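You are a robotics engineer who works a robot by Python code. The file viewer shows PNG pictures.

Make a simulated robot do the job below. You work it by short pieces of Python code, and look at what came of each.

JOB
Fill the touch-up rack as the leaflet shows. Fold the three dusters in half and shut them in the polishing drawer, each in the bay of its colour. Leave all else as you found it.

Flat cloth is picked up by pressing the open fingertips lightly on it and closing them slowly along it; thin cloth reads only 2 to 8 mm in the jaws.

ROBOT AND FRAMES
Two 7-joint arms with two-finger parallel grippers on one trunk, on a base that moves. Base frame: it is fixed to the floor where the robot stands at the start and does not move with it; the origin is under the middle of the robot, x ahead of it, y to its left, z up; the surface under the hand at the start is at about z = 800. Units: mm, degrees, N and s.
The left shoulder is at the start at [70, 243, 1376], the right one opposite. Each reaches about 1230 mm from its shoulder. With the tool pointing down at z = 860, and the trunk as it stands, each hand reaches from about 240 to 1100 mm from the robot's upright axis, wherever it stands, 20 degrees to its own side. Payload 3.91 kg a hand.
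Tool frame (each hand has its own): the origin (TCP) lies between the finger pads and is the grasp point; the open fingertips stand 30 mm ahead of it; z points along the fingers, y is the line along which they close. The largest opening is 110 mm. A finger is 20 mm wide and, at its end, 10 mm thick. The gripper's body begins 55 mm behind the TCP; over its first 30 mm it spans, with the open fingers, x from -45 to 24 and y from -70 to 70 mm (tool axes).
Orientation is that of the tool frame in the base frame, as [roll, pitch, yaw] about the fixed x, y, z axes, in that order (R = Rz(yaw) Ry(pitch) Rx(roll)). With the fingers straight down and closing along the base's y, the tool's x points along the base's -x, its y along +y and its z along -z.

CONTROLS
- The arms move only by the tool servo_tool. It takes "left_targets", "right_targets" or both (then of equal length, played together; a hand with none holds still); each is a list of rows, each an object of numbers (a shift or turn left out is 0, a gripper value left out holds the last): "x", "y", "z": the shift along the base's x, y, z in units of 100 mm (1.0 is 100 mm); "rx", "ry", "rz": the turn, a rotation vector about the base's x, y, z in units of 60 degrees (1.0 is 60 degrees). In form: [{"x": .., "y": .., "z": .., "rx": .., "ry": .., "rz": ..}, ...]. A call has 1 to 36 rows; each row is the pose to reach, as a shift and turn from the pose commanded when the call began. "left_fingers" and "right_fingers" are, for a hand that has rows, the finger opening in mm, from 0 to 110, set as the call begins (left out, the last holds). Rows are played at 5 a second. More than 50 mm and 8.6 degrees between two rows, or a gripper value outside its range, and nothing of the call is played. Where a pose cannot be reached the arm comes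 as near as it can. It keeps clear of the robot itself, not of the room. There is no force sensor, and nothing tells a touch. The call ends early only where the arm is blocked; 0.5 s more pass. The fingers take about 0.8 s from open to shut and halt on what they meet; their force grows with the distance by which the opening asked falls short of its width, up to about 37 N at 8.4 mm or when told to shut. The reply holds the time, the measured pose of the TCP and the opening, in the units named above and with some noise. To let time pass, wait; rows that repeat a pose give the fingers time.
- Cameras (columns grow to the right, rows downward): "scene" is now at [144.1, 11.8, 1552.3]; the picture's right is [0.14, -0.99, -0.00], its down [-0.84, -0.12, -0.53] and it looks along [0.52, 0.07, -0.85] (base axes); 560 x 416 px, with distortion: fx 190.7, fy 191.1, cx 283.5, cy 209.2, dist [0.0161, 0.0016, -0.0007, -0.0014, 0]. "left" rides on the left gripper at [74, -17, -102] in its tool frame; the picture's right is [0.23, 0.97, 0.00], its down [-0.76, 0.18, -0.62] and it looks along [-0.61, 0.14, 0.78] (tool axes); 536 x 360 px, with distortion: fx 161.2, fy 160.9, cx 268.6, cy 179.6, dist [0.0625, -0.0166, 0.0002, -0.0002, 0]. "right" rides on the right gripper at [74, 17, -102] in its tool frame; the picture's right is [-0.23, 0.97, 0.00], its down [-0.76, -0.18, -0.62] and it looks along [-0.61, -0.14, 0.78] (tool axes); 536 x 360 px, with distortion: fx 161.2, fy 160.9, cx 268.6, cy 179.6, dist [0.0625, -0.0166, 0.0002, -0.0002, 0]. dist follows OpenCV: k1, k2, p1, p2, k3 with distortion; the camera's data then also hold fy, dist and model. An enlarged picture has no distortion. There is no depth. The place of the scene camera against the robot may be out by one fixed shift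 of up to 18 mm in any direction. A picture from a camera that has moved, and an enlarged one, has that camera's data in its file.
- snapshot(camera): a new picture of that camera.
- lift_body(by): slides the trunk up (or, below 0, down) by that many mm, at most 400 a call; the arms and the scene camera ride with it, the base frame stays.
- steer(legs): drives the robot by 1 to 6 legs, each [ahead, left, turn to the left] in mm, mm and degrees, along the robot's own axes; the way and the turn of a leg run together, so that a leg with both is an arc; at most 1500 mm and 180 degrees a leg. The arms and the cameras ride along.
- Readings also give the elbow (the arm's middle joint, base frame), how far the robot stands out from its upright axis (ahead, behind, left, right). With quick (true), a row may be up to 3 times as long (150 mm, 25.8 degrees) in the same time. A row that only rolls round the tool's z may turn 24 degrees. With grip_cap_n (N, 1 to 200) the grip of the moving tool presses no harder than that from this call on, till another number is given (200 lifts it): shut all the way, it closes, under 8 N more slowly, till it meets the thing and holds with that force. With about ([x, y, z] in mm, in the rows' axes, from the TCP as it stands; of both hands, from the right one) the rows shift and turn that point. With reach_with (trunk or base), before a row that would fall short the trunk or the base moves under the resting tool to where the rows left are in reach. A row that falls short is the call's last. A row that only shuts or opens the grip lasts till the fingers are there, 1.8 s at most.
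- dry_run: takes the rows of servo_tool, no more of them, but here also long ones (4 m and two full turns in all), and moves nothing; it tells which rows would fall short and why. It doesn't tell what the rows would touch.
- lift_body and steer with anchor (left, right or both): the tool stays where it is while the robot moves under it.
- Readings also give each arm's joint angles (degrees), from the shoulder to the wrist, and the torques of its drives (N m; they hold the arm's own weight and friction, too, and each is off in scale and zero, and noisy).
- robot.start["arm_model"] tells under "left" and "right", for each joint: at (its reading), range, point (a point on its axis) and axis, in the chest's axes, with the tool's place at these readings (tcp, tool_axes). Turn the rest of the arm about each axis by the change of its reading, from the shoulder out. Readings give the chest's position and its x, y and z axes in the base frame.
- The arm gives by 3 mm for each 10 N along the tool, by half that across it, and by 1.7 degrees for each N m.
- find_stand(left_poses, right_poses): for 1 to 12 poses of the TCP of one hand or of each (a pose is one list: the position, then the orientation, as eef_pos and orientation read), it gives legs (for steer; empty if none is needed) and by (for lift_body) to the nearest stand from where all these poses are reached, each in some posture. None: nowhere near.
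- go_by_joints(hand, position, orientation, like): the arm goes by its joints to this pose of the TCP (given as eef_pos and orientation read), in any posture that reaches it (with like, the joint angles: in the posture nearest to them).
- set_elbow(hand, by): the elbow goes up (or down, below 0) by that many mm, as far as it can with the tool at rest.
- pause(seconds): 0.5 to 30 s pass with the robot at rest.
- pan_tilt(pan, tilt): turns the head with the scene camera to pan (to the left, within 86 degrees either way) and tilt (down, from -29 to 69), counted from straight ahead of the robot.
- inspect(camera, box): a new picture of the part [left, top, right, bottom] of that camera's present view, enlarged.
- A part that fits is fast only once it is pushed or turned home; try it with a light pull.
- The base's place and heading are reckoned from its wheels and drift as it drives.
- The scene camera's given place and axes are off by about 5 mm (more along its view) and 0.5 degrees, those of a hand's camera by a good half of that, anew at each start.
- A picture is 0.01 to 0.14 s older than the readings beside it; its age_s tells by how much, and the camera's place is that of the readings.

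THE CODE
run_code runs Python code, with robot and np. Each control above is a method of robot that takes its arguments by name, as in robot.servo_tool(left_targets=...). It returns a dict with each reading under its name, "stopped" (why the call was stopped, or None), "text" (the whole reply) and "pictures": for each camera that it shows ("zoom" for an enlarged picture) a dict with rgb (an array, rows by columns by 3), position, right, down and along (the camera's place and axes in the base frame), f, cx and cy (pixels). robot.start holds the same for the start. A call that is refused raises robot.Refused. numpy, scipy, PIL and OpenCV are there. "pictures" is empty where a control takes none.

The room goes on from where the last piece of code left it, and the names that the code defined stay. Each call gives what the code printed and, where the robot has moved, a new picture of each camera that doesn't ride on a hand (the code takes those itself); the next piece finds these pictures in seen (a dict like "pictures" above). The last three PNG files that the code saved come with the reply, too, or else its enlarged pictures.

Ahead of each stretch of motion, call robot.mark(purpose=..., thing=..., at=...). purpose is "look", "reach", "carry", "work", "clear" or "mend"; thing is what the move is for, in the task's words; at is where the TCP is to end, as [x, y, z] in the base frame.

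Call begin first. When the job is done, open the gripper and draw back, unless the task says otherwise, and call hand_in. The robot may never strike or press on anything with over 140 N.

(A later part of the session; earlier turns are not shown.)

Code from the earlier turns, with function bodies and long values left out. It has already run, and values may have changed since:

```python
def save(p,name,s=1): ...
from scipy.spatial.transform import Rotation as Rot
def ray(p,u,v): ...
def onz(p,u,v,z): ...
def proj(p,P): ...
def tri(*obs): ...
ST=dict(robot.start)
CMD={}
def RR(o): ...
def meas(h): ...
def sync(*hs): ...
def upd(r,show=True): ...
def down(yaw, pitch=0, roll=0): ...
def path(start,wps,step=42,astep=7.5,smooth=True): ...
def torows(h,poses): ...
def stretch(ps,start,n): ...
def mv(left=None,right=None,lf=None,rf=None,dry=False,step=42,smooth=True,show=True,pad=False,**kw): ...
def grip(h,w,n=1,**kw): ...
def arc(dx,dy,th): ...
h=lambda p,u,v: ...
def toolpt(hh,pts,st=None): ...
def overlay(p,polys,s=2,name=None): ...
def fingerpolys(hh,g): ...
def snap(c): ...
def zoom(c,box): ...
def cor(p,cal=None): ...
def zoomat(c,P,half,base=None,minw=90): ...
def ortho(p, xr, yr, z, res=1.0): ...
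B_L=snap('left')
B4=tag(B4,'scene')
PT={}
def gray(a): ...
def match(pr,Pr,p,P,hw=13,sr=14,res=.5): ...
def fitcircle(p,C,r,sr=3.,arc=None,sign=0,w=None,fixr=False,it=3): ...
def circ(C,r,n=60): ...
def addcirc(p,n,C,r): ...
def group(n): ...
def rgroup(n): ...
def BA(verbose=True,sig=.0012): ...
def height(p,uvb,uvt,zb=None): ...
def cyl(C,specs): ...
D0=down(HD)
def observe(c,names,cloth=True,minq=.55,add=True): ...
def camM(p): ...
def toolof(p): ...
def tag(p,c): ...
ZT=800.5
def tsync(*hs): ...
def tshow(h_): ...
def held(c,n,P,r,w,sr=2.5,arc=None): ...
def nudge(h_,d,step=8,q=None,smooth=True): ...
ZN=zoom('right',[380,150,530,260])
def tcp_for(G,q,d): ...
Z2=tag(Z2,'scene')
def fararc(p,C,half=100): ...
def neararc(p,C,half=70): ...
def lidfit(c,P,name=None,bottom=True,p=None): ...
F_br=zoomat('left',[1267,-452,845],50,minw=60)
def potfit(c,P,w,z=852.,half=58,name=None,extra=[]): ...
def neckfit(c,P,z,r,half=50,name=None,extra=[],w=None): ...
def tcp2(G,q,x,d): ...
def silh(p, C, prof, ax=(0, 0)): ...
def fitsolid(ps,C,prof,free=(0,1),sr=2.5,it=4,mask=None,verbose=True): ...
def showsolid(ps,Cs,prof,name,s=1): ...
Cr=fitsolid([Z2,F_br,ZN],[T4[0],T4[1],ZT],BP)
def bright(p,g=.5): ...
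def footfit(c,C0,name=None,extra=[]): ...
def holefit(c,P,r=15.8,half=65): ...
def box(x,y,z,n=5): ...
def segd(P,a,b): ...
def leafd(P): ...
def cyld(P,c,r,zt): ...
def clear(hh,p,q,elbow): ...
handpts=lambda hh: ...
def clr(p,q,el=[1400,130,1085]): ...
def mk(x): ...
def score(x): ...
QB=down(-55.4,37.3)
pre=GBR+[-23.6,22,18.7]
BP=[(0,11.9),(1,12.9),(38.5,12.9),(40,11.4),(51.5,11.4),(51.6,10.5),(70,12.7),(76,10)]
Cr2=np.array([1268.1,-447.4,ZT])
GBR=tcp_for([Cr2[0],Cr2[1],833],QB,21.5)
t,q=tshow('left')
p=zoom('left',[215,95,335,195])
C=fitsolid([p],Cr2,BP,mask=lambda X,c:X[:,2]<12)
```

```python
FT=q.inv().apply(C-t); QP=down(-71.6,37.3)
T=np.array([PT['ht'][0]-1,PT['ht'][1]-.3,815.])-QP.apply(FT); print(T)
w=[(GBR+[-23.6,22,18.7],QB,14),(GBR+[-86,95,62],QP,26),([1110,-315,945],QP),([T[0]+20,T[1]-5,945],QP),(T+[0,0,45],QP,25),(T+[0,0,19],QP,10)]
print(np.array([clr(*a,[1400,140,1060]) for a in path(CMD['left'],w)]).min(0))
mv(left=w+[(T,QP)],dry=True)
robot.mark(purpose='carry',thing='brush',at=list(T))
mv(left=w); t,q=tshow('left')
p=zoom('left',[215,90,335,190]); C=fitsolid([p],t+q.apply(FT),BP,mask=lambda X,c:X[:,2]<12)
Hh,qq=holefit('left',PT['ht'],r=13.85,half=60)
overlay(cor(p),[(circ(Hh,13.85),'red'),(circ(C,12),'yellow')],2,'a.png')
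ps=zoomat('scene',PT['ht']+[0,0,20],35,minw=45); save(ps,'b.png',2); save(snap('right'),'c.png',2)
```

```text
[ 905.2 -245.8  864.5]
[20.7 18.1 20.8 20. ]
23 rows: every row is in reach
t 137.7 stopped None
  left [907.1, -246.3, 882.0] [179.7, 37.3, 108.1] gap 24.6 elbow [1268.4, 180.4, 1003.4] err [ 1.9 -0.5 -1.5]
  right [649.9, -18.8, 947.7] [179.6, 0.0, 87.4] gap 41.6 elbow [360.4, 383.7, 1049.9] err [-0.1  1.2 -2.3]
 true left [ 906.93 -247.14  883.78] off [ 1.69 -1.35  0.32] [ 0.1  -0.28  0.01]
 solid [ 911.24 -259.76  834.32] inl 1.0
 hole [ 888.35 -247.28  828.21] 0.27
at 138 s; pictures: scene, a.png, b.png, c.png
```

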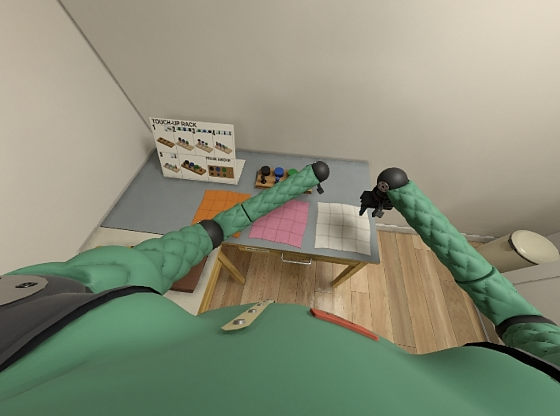

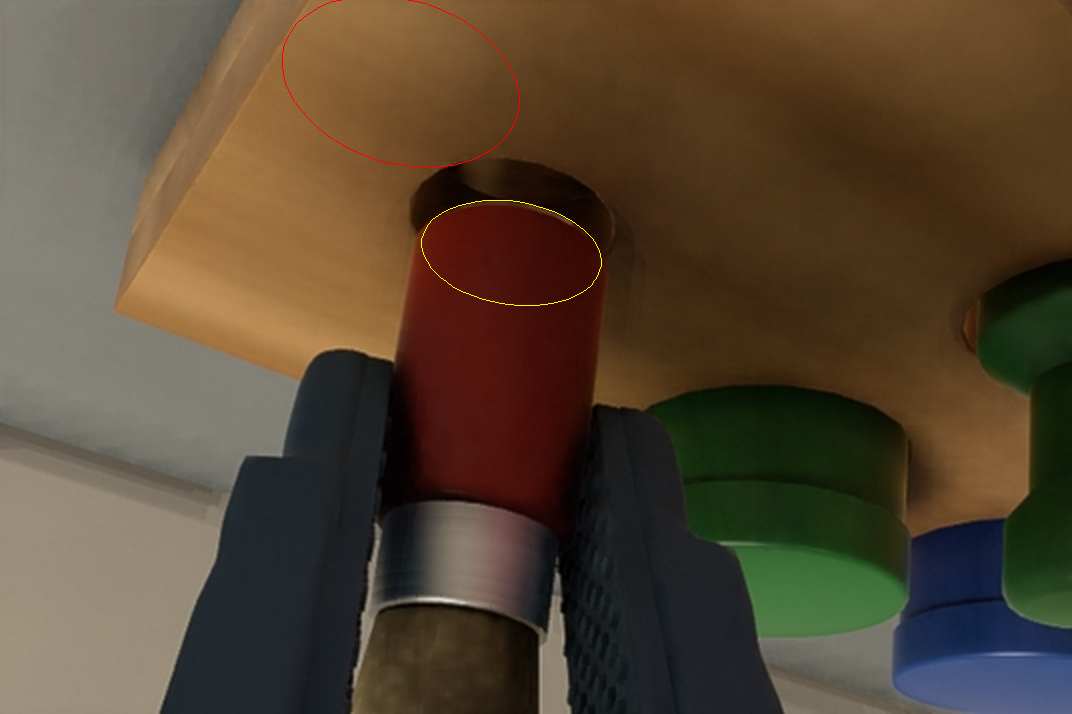

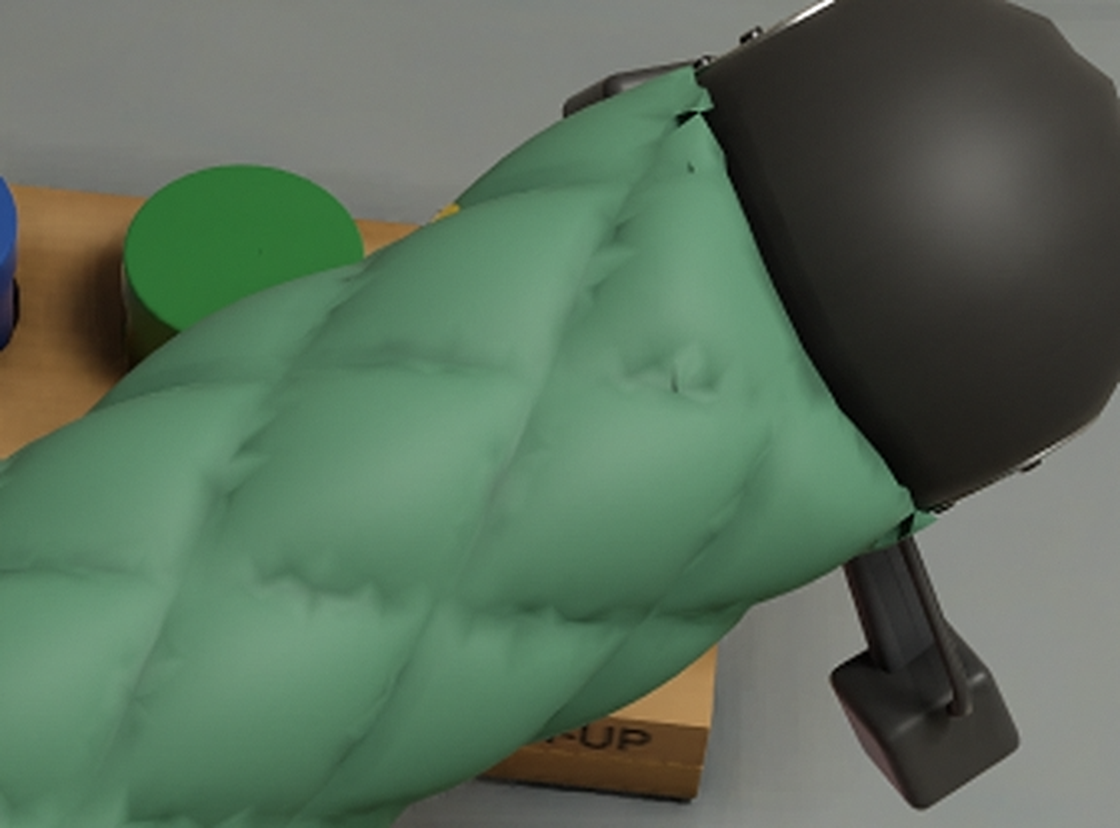

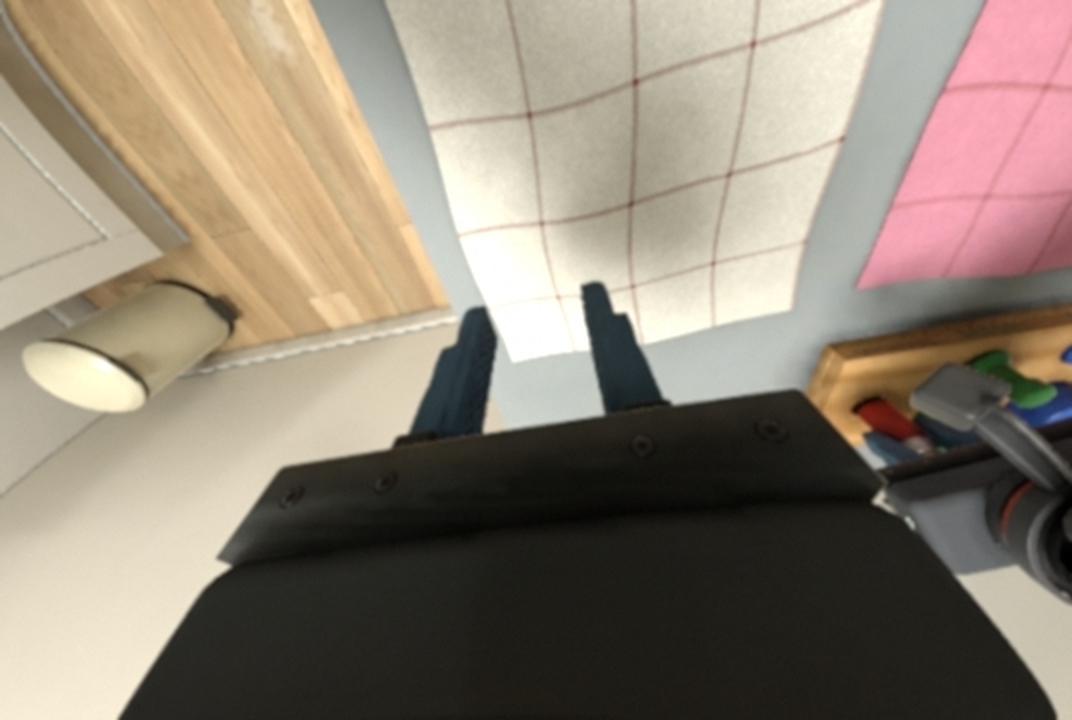

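```python
H0=onz(cor(p),511/2,212/2,828.); print(H0)
Hh,r_,qq=fitcircle(p,H0,13.85,sr=2,arc=neararc(p,H0,95),w=[1,1,1]); print(Hh,r_,qq)
pr=zoom('right',[410,182,470,222])
Hr,r2_,qq=fitcircle(pr,PT['ht'],13.85,sr=2.5,arc=neararc(pr,PT['ht'],90),w=[1,1,1]); print(Hr,r2_,qq)
Cr_=fitsolid([pr],C,BP,mask=lambda X,c:X[:,2]<25)
o=cor(pr)['position']; d=(Hr-o)[:2]; d/=np.linalg.norm(d); nr=np.array([-d[1],d[0]]); o=cor(p)['position']; d=(Hh-o)[:2]; d/=np.linalg.norm(d); nl=np.array([-d[1],d[0]])
print('left cam e',(Hh-C)[:2],'right cam e',(Hr-Cr_)[:2],'from side offsets only',np.linalg.solve(np.array([nl,nr]),[nl@(Hh-C)[:2],nr@(Hr-Cr_)[:2]]))
overlay(cor(p),[(circ(Hh,r_),'red'),(circ(C,12),'yellow')],2,'a.png'); overlay(cor(pr),[(circ(Hr,r2_),'red'),(circ(Cr_,12),'yellow')],2,'b.png')
```

```text
[ 910.3 -259.6  828. ]
[ 911.6 -262.1  828. ] 13.779348639335401 0.96875
[ 908.8 -256.5  828.2] 13.50832276269208 1.0
 solid [ 908.26 -254.35  834.32] inl 0.91
left cam e [ 0.4 -2.3] right cam e [ 0.5 -2.1] from side offsets only [-0.1 -1.3]
at 138 s; pictures: a.png, b.png
```

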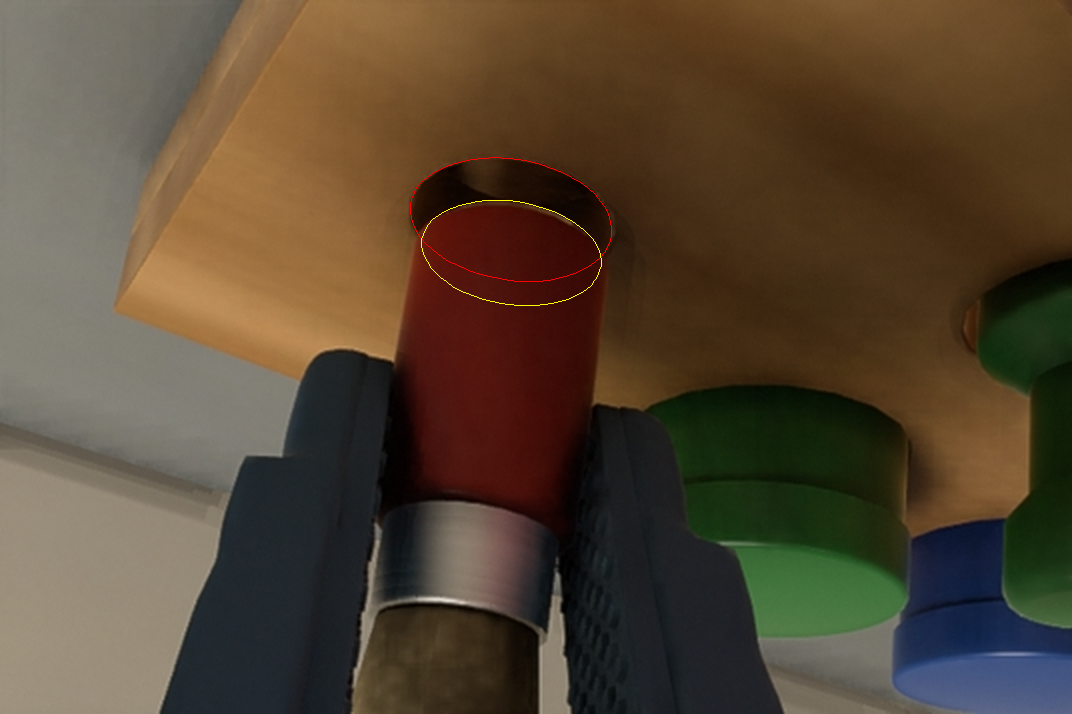

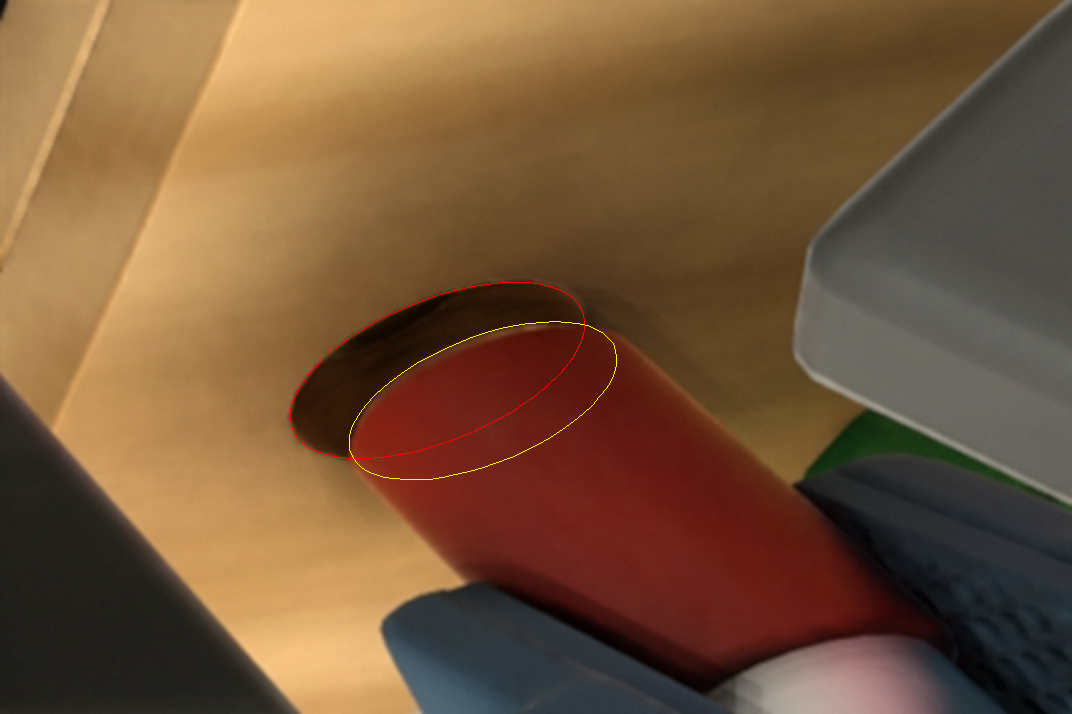

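```python
def brush_e(Hl,Hr):
    t,q=tshow('left'); p=zoom('left',[215,90,335,190]); pr=zoom('right',[410,182,470,222])
    C=fitsolid([p],t+q.apply(FT),BP,mask=lambda X,c:X[:,2]<12); Hl,r_,q1=fitcircle(p,Hl,13.85,sr=2,arc=neararc(p,Hl,85),w=[1,1,1],fixr=True)
    Hr,r2_,q2=fitcircle(pr,Hr,13.5,sr=2,arc=neararc(pr,Hr,85),w=[1,1,1],fixr=True); C2=fitsolid([pr],C+(Hr-Hl)*[1,1,0],BP,mask=lambda X,c:X[:,2]<25)
    e=np.linalg.solve(np.array([nl,nr]),[nl@(Hl-C)[:2],nr@(Hr-C2)[:2]]); print(q1,q2,(Hl-C)[:2],(Hr-C2)[:2],e)
    overlay(cor(p),[(circ(Hl,r_),'red'),(circ(C,12),'yellow')],2,'a.png'); overlay(cor(pr),[(circ(Hr,r2_),'red'),(circ(C2,12),'yellow')],2,'b.png')
    return e,Hl,Hr
nudge('left',[0,-1.6,-3],smooth=False)
e,Hh,Hr=brush_e(Hh,Hr)
```

```text
true left [ 906.21 -246.91  880.22] off [ 0.97  0.48 -0.25] [ 0.21 -0.22  0.07]
 solid [ 910.53 -259.52  830.72] inl 1.0
 solid [ 909.32 -256.49  830.72] inl 0.87
0.8596491228070176 1.0 [-0.1 -0.3] [-0.5  0.1] [ 0.1 -0.8]
at 138 s; pictures: scene, a.png, b.png
```

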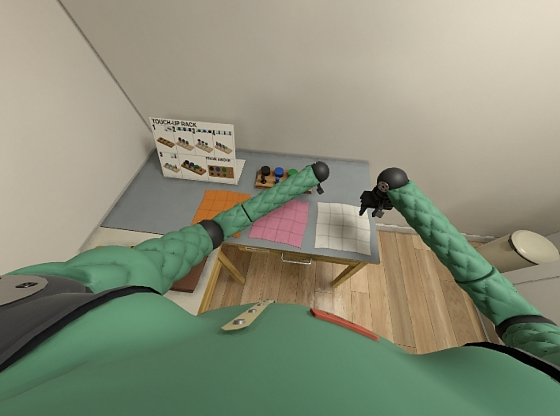

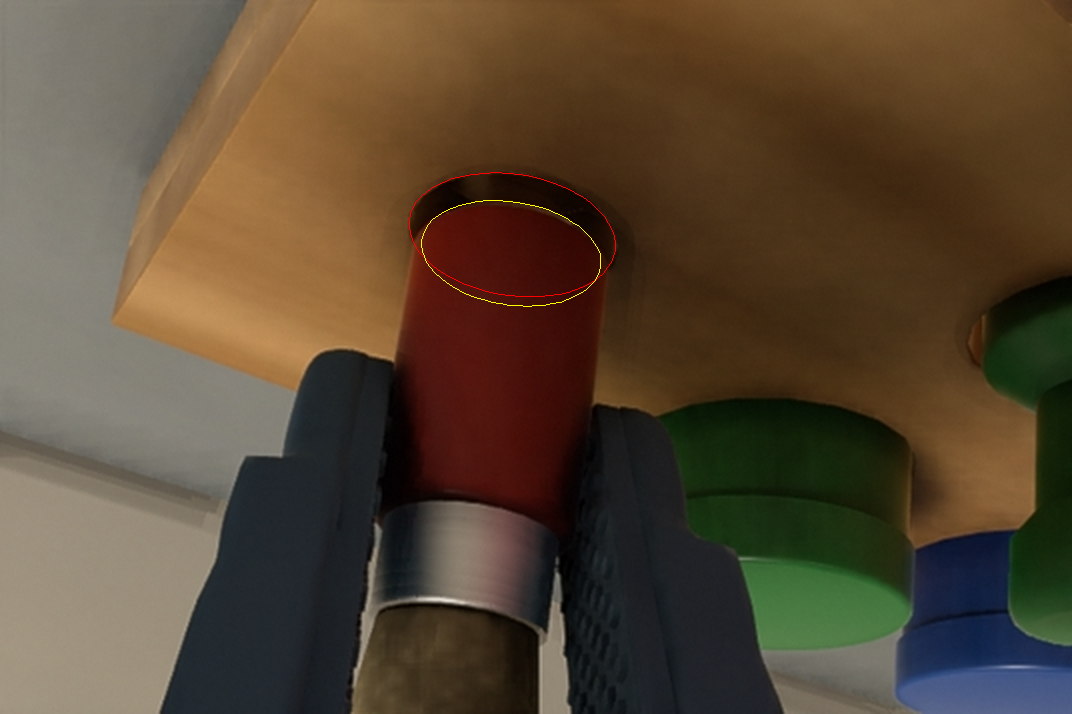

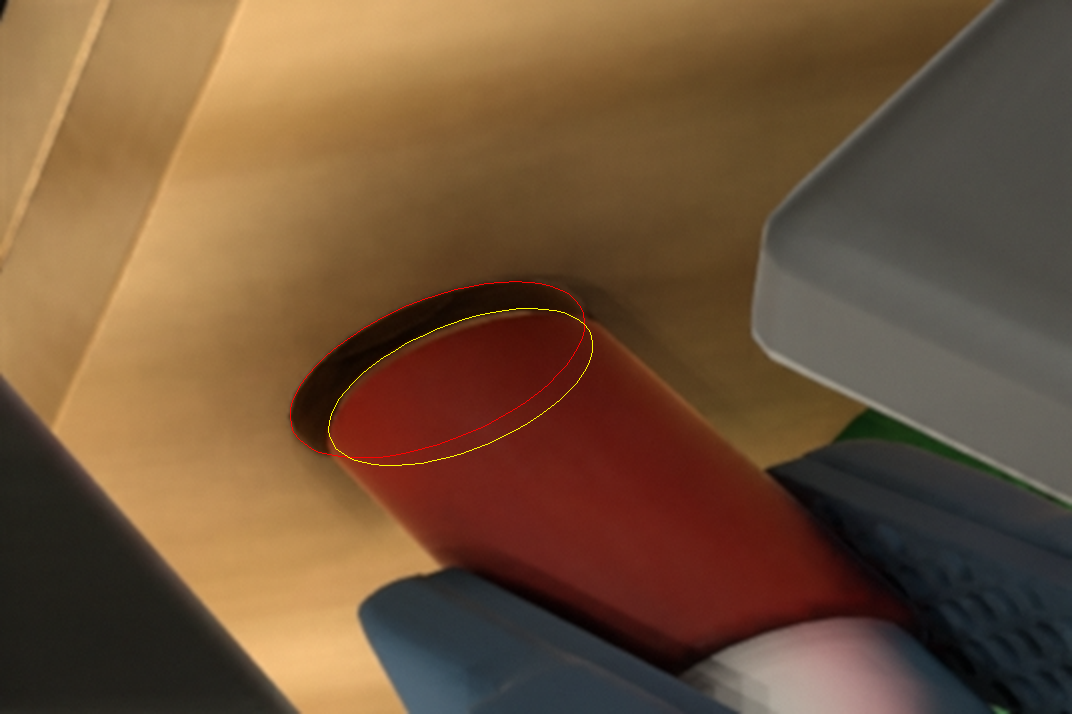

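```python
p0=CMD['left'][0]; Q=CMD['left'][1]
mv(left=[([p0[0],p0[1]-.3,T[2]-2],Q,3.5)],smooth=False,show=False); t,q=tshow('left'); print(t+q.apply(FT))
save(zoom('left',[215,90,335,190]),'a.png',2); save(zoom('right',[400,170,500,235]),'b.png',2)
# drawer geometry from the calibrated views
print('handle corners',tri((cor(B4),655/2,553/2),(cor(B_L),92/2,20/2)), tri((cor(B4),490/2,536/2),(cor(B_L),257/2,63/2)))
print('handle feet',tri((cor(B4),658/2,513/2),(cor(B_L),101/2,62/2)), tri((cor(B4),488/2,491/2),(cor(B_L),270/2,104/2)))
print('table edge',onz(cor(B4),1064/2,549/2,ZT),onz(cor(B4),130/2,427/2,ZT))
H_S=zoom('scene',[225,235,365,290]); save(H_S,'c.png',2)
```

```text
true left [ 907.03 -246.95  864.1 ] off [1.8  0.73 1.63] [ 0.1  -0.18  0.1 ]
[ 911.6 -260.   814.6]
handle corners (array([863.2, 154. , 718. ]), [0.4, 0.4]) (array([995.3, 149.3, 716.2]), [2.1, 2.1])
handle feet (array([862.1, 123.8, 724.8]), [0.9, 0.9]) (array([1001.1,  118.3,  725.5]), [1.0, 1.0])
table edge [575.9 148.3 800.5] [1279.   117.2  800.5]
at 140 s; pictures: scene, a.png, b.png, c.png
```

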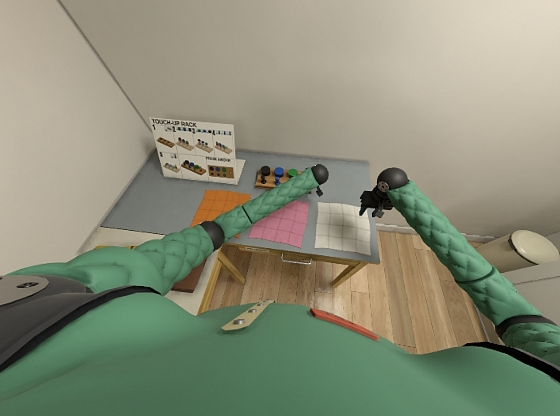

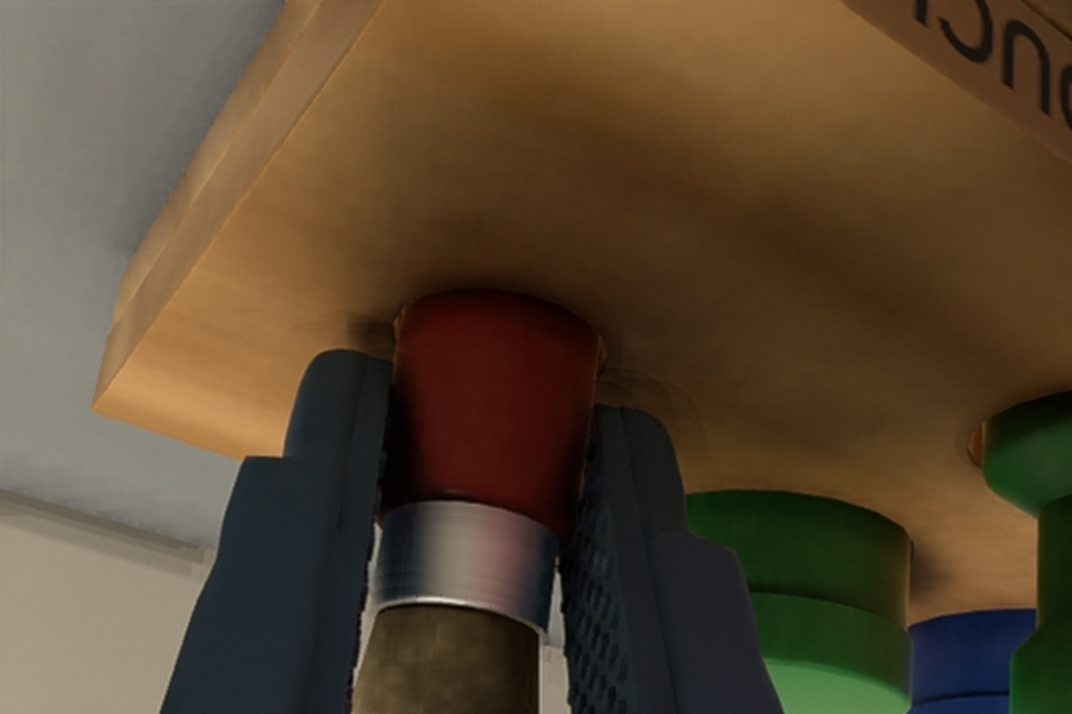

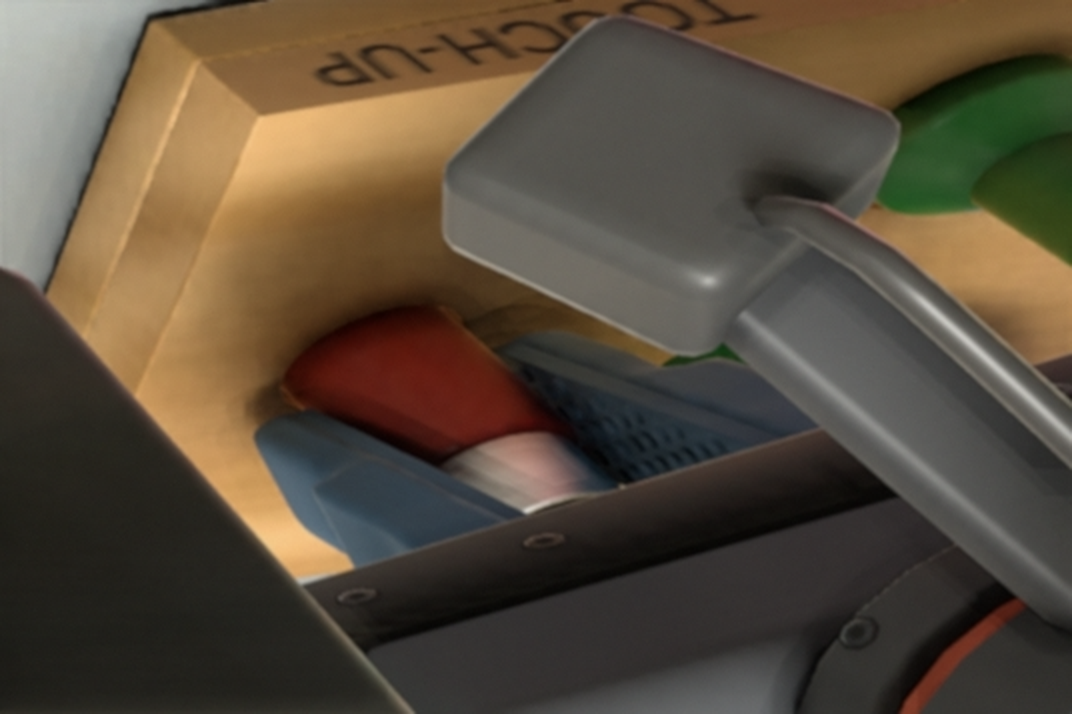

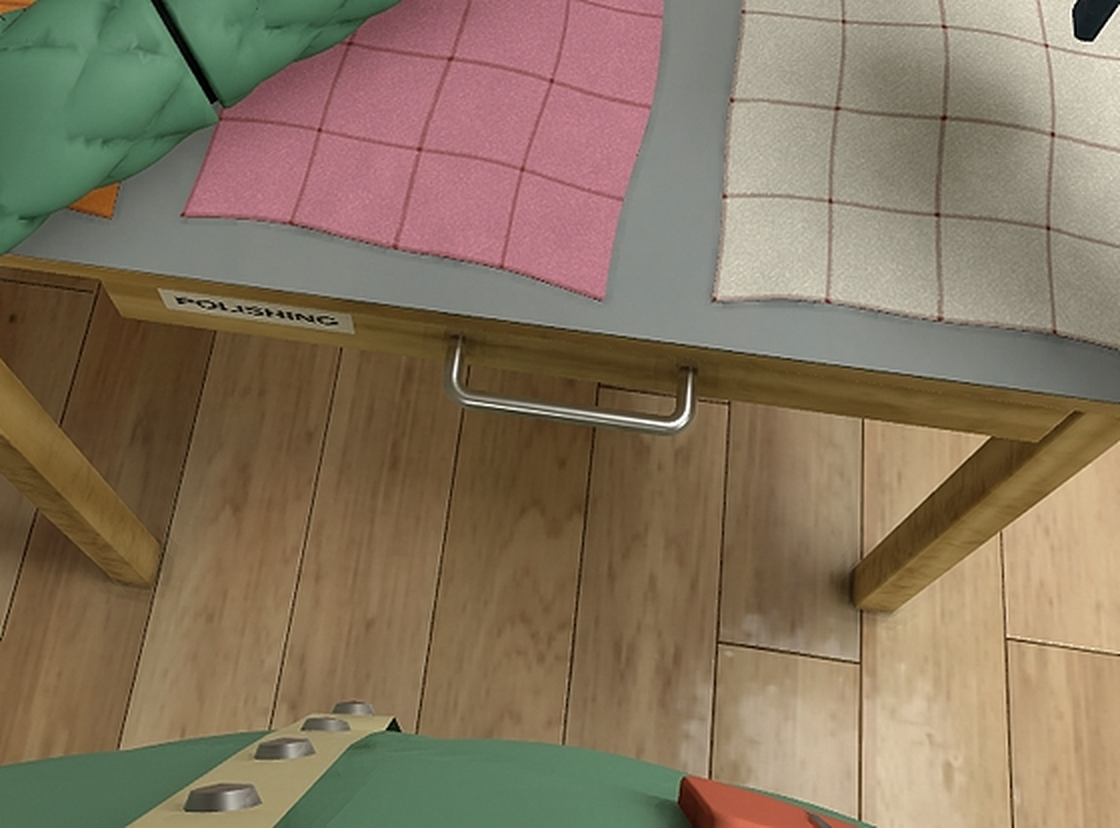

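```python
robot.mark(purpose='clear',thing='brush',at=[1290,-40,980])
grip('left',42)
p0=CMD['left'][0]; az=QP.apply([0,0,1])
mv(left=[(p0-az*40+[0,0,8],QP,22),(p0-az*90+[20,10,30],QP),([1290,-40,990],D0)])
K1=zoom('scene',[245,155,325,205]); save(K1,'a.png',2)
K_S=snap('scene')
```

```text
grip left 42 -> 42.5 None
t 144.6 stopped None
  left [1290.8, -39.2, 989.1] [-179.8, 0.2, 87.1] gap 42.5 elbow [1607.8, 350.5, 1119.4] err [ 0.8  0.8 -0.9]
  right [652.4, -20.1, 948.4] [179.7, 0.0, 87.4] gap 41.6 elbow [355.9, 384.9, 1047.8] err [ 2.4 -0.1 -1.6]
at 145 s; pictures: scene, a.png
```

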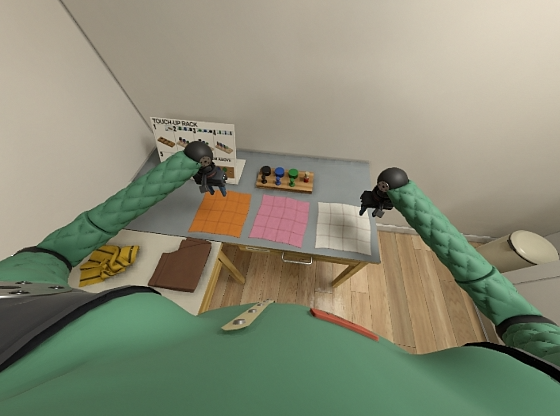

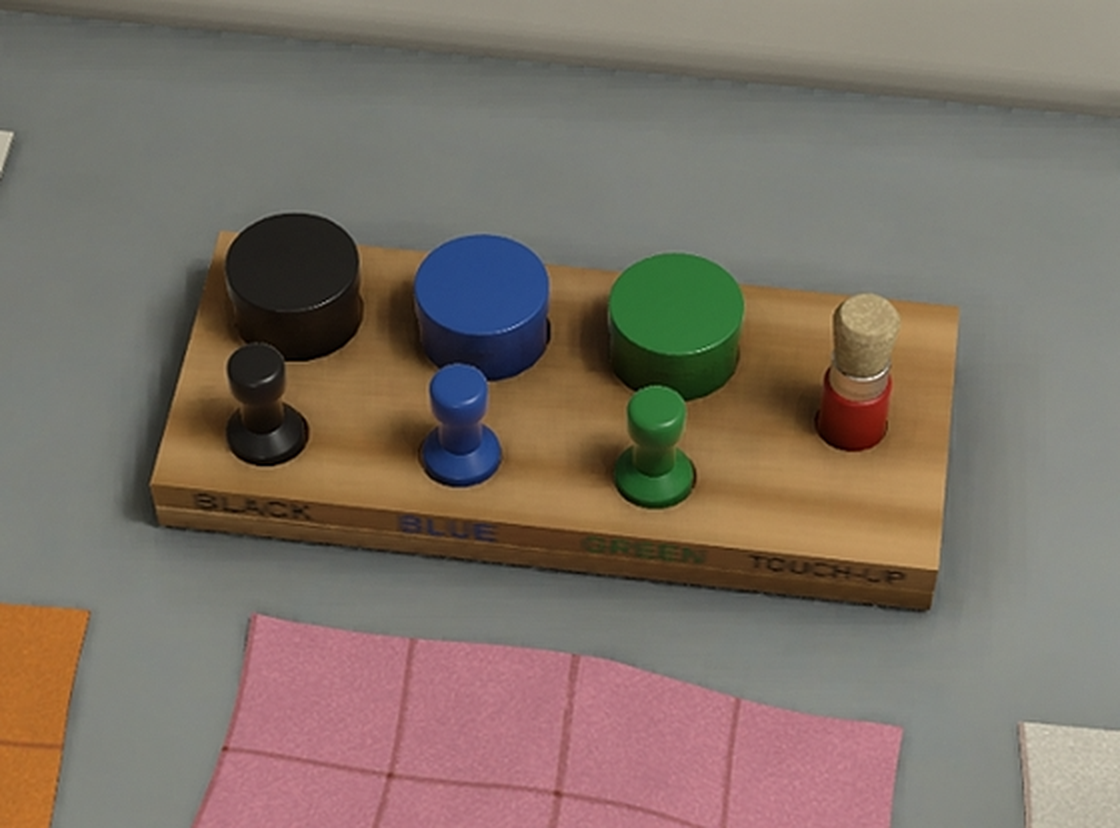

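```python
robot.mark(purpose='reach',thing='polishing drawer (step back to give it room)',at=[660,180,950])
old=np.array(ST['robot x, y, heading'])
r=robot.steer(legs=[[-200,0,0]]); upd(r,False); new=np.array(r['robot x, y, heading']); print(old,new,r['stopped'])
def rebase(old,new):
    dq=Rot.from_euler('z',new[2]-old[2],degrees=True)
    for h_ in CMD: CMD[h_]=(dq.apply(CMD[h_][0]-[old[0],old[1],0])+[new[0],new[1],0],dq*CMD[h_][1])
rebase(old,new); tshow('left'); tshow('right')
M1=zoom('scene',[190,160,390,290]); save(M1,'a.png',2); M_L=snap('left'); M_R=snap('right'); save(M_L,'b.png',2); save(M_R,'c.png',2)
```

```text
[954.1 568.3 -92.8] [964. 762. -93.] None
 true left [1298.84  160.83  990.31] off [1.07 8.3  0.31] [-0.12  0.21  0.08]
 true right [661.53 181.17 949.61] off [ 3.68  6.4  -0.39] [-0.15 -0.22  0.14]
at 147 s; pictures: scene, a.png, b.png, c.png
```

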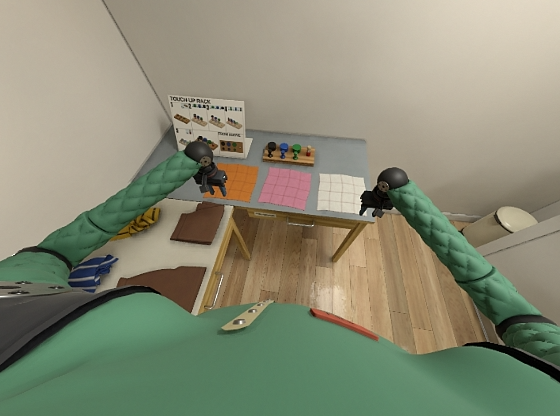

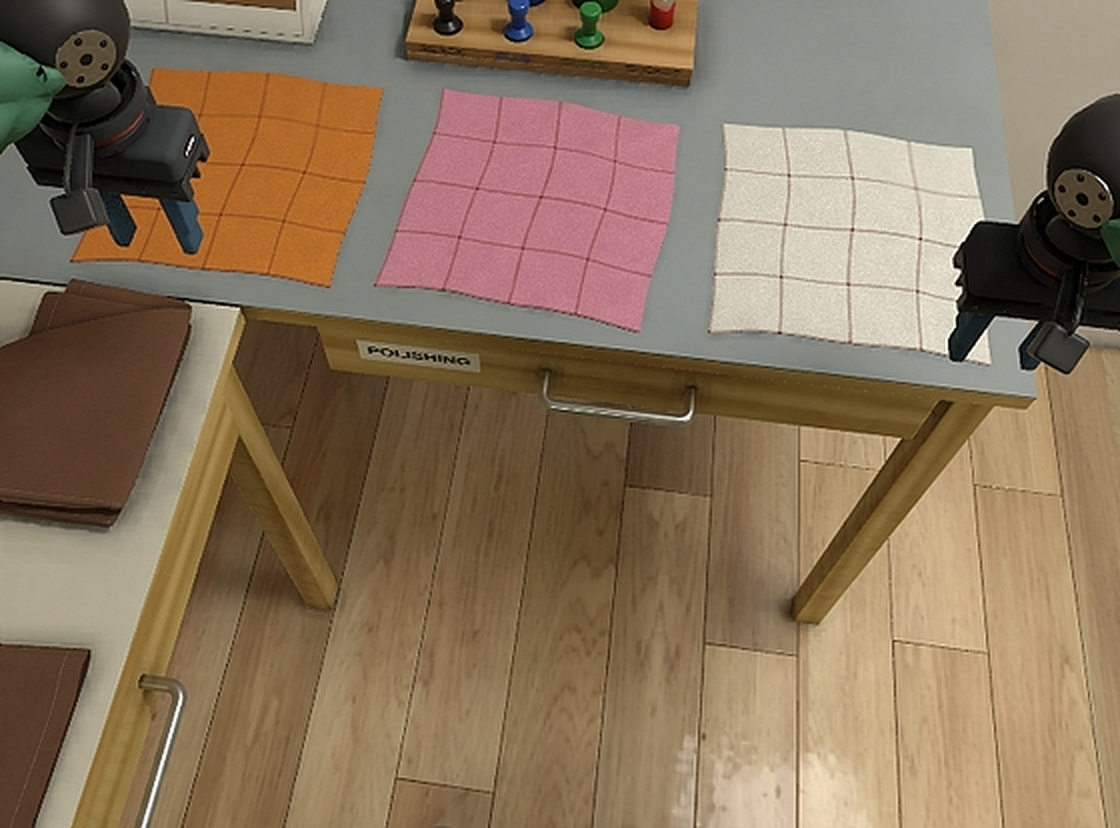

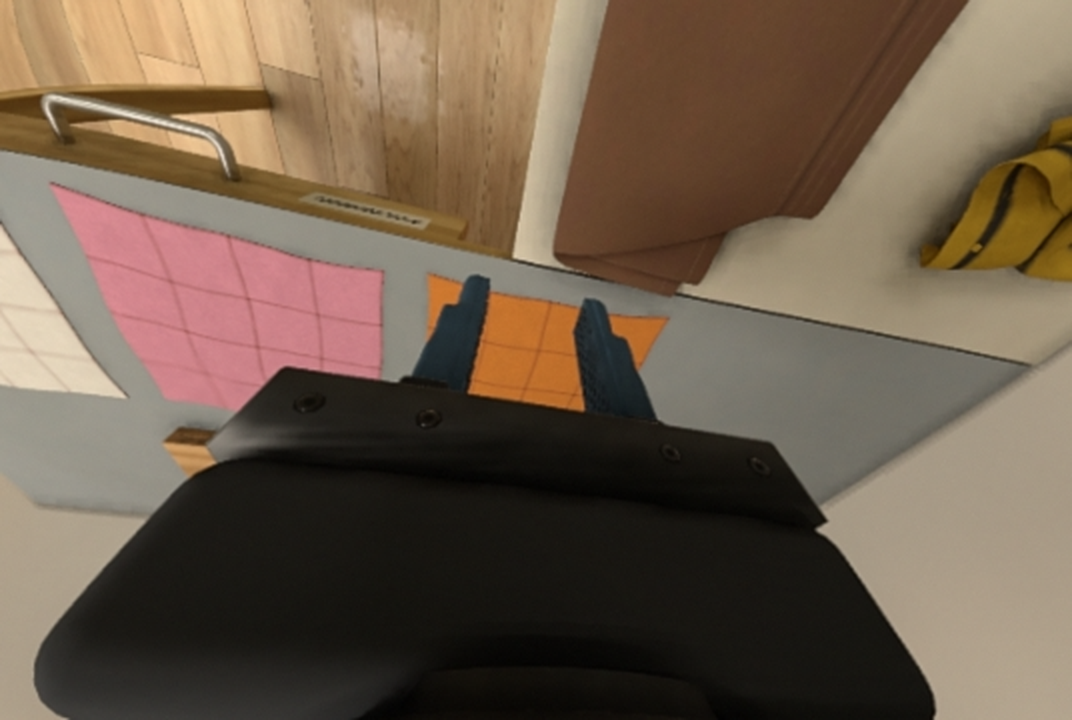

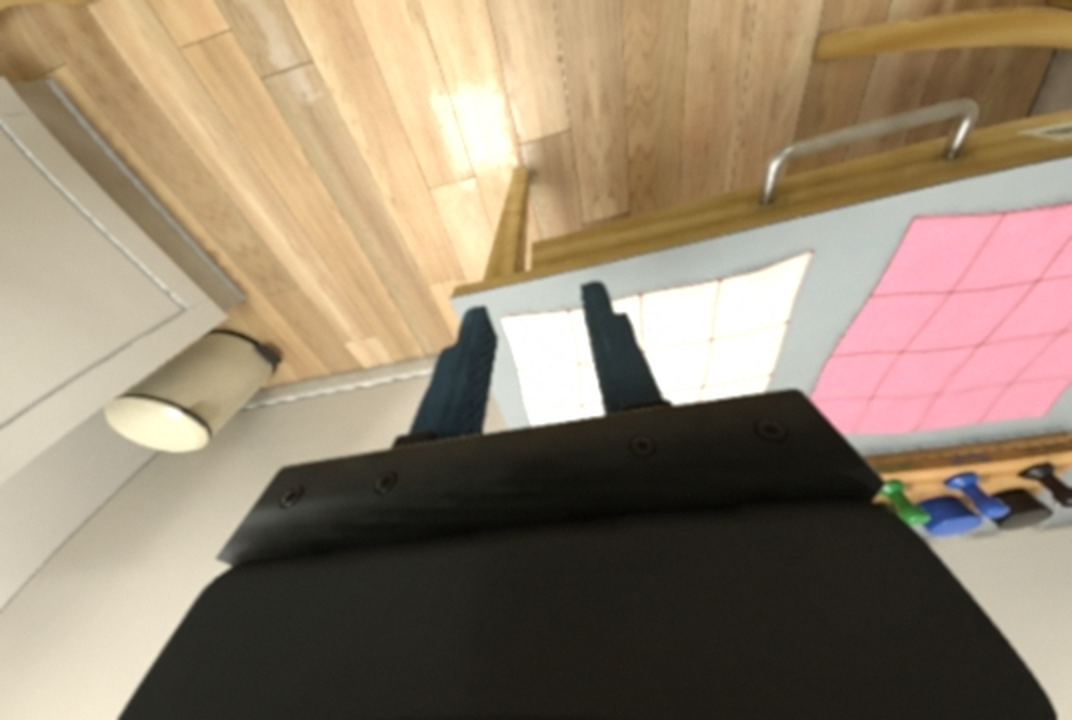

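```python
hh_=lambda p,u,v:(cor(p),u/2,v/2)
fa=tri(hh_(M1,693,390),hh_(M_L,66,139),hh_(M_R,767,199)); fb=tri(hh_(M1,547,373),hh_(M_L,233,175),hh_(M_R,952,154)); print(fa,fb)
ca=tri(hh_(M1,688,414),hh_(M_L,50,102),hh_(M_R,780,158)); cb=tri(hh_(M1,549,402),hh_(M_L,220,139),hh_(M_R,969,107)); print(ca,cb)
print('pink corner',tri(hh_(M1,640,331),hh_(M_L,50,183),hh_(M_R,914,216)),PT['pink11'])
print('front corners',tri(hh_(M1,331,369),hh_(M_L,467,220)),tri(hh_(M1,912,439),hh_(M_R,534,241)))
print(ST['chest position'],ST['chest axes'],snap('scene')['position'])
```

```text
(array([862.4, 123.9, 722.8]), [1.9, 1.3, 1.3]) (array([1002. ,  117.9,  723. ]), [1.6, 0.9, 1.5])
(array([867.2, 153.6, 724.8]), [2.1, 1.3, 2.2]) (array([1000.1,  149. ,  722.1]), [3.8, 2.7, 2.6])
pink corner (array([919.1, 111.9, 800.5]), [0.6, 0.8, 0.8]) [917.2 114.  802. ]
front corners (array([1221.5,  104.1,  671.8]), [0.5, 0.5]) (array([646.6, 139.3, 687.2]), [1.0, 1.0])
[966.4, 756.1, 1444.7] [[-0.0498, -0.9987, -0.0052], [0.9988, -0.0498, -0.0007], [0.0004, -0.0052, 1.0]] [ 970.1  624.6 1622.9]
at 147 s; pictures: none, as the robot has not moved
```

```python
tsync('left','right')
TA=-2.55; ux=np.array([np.cos(np.radians(TA)),np.sin(np.radians(TA)),0]); uy=np.array([-ux[1],ux[0],0]); uz=np.array([0,0,1.])
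BAR=np.array([933.5,155,723.])
QH=lambda l: down(TA,0,-l)
GH=tcp_for(BAR,QH(45),18); az=QH(45).apply([0,0,1]); print(GH)
w=[([820,235,860],down(-45,10,-20)),(GH-az*70,QH(45)),(GH-az*35,QH(45),20)]
mv(right=w+[(GH,QH(45)),(tcp_for(BAR+uy*200,QH(25),18),QH(25)),(tcp_for(BAR+uy*340,QH(5),18),QH(5))],dry=True)
```

```text
true left [1298.84  160.83  990.31] [-179.79    0.13   87.08] off [1.07 8.3  0.31] [-0.12  0.21  0.08]
 true right [661.53 181.17 949.61] [179.78   0.13  87.14] off [ 3.68  6.4  -0.39] [-0.15 -0.22  0.14]
[934.1 167.7 735.7]
28 rows: every row is in reach
at 147 s; pictures: scene
```

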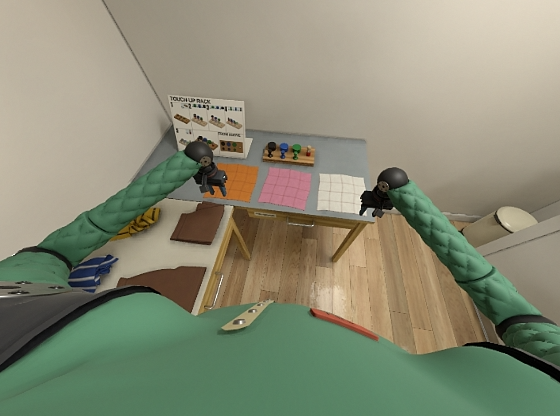

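```python
robot.mark(purpose='reach',thing='polishing drawer handle',at=list(GH))
mv(right=w,rf=30); t,q=tshow('right')
b=snap('right'); bar=np.linspace(BAR-ux*70,BAR+ux*70,20); overlay(cor(b),[(bar,'red')],2,'a.png')
p=zoom('scene',[255,195,345,262]); overlay(cor(p),[(bar,'red')],2,'b.png')
```

```text
t 151.5 stopped None
  left [1299.4, 159.4, 989.6] [-179.8, 0.2, 87.0] gap 42.5 elbow [1616.8, 548.9, 1121.1] err [ 0.6 -1.4 -0.7]
  right [932.6, 193.7, 759.3] [-135.2, -0.1, 177.6] gap 29.9 elbow [476.0, 486.5, 1012.5] err [-2.6  1.3 -1.2]
 true right [932.91 193.89 759.03] off [-2.26  1.45 -1.45] [ 0.21  0.11 -0.04]
at 152 s; pictures: scene, a.png, b.png
```

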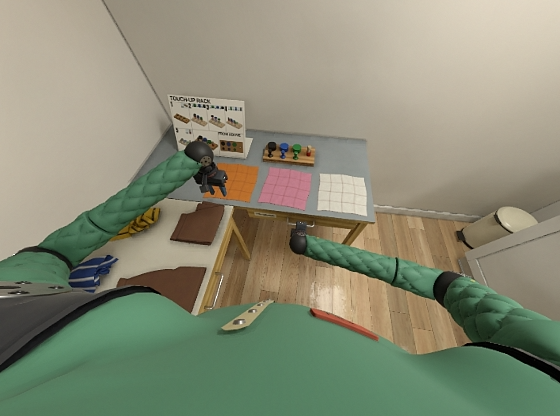

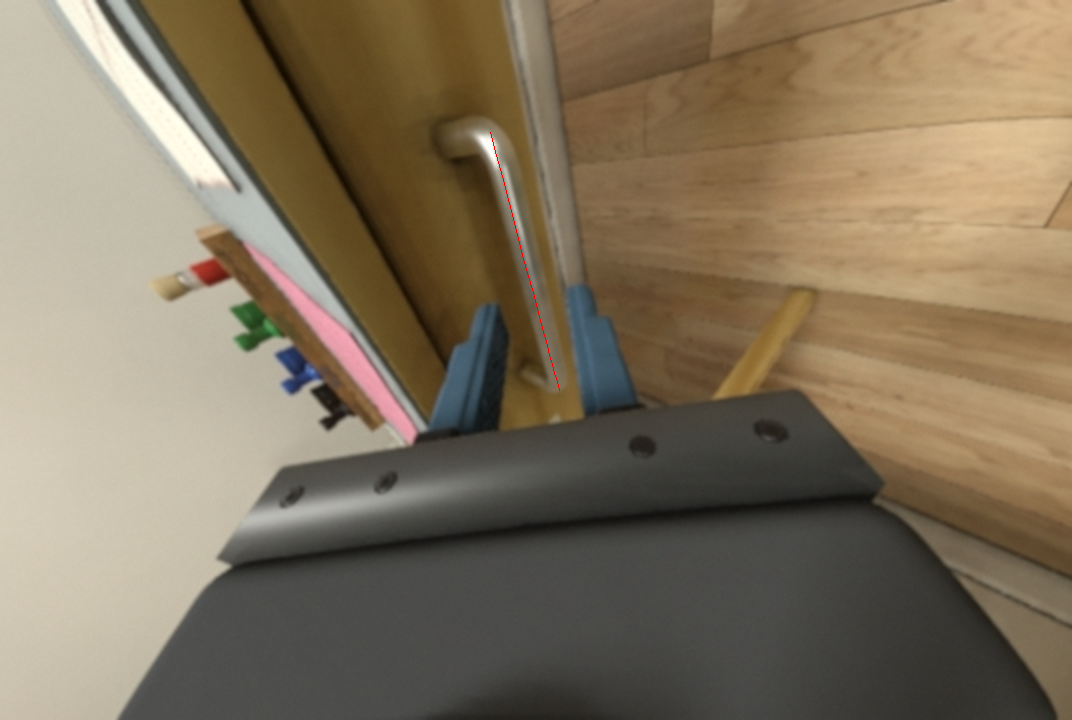

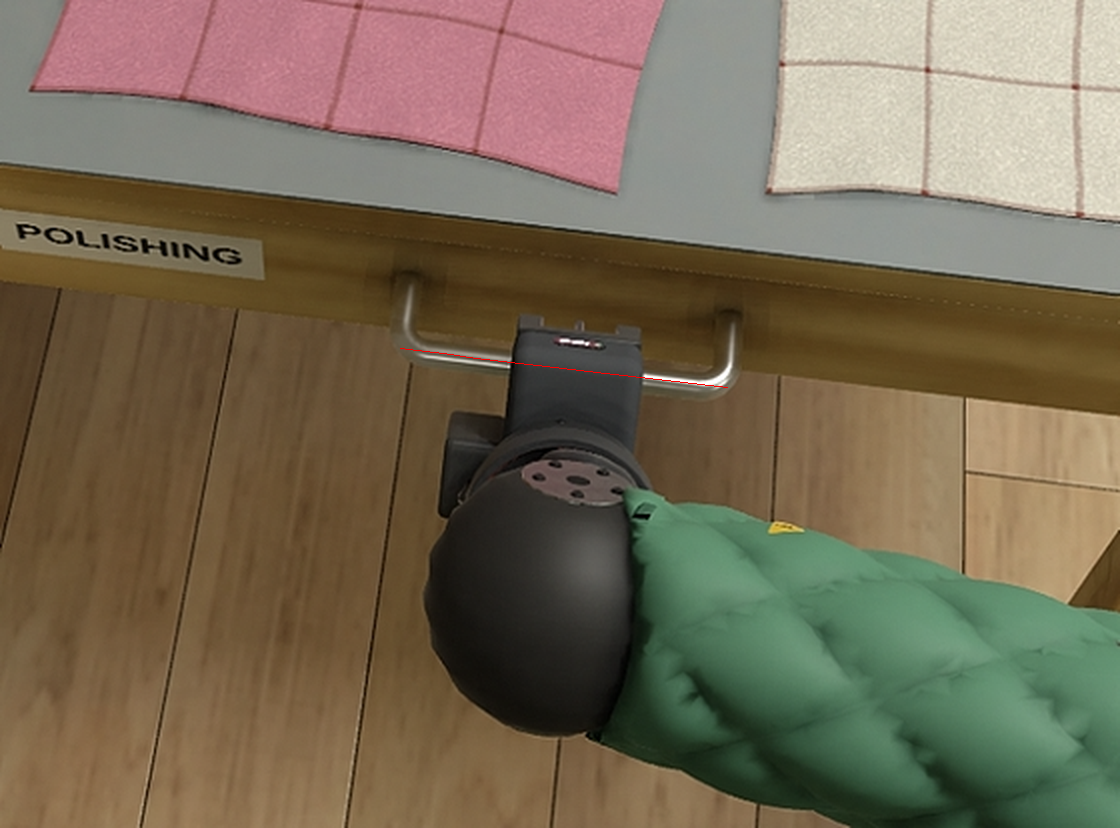

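```python
mv(right=[(GH,QH(45),14)],show=False)
grip('right',0); tshow('right'); print(ST['right_joint torques'])
assert 5<ST['right_finger_gap']<15
robot.mark(purpose='work',thing='polishing drawer (pull open)',at=list(tcp_for(BAR+uy*320,QH(10),18)))
mv(right=[(tcp_for(BAR+uy*s,QH(l),18),QH(l),st) for s,l,st in((20,44,10),(110,35,24),(200,25,24))]); tshow('right'); print(ST['right_joint torques'])
N1=zoom('scene',[200,175,390,305]); save(N1,'a.png',2); save(snap('right'),'b.png',2)
```

```text
grip right 0 -> 11.5 None
 true right [933.22 169.71 736.41] off [-0.85  2.    0.68] [ 0.26  0.06 -0.07]
[22.55, 3.11, 7.86, 12.87, 0.55, -0.21, 0.02]
t 156.3 stopped None
  left [1299.6, 159.6, 989.6] [-179.8, 0.2, 87.0] gap 42.5 elbow [1613.1, 549.8, 1117.9] err [ 0.8 -1.2 -0.7]
  right [940.9, 359.9, 740.5] [-154.1, -0.1, 177.7] gap 11.9 elbow [457.8, 551.0, 996.6] err [-1.8 -2.5  1.2]
 true right [941.55 360.19 740.82] off [-1.19 -2.21  1.5 ] [-0.88  0.1   0.26]
[9.36, 8.87, 1.35, 10.8, 2.43, -0.56, 0.07]
at 156 s; pictures: scene, a.png, b.png
```

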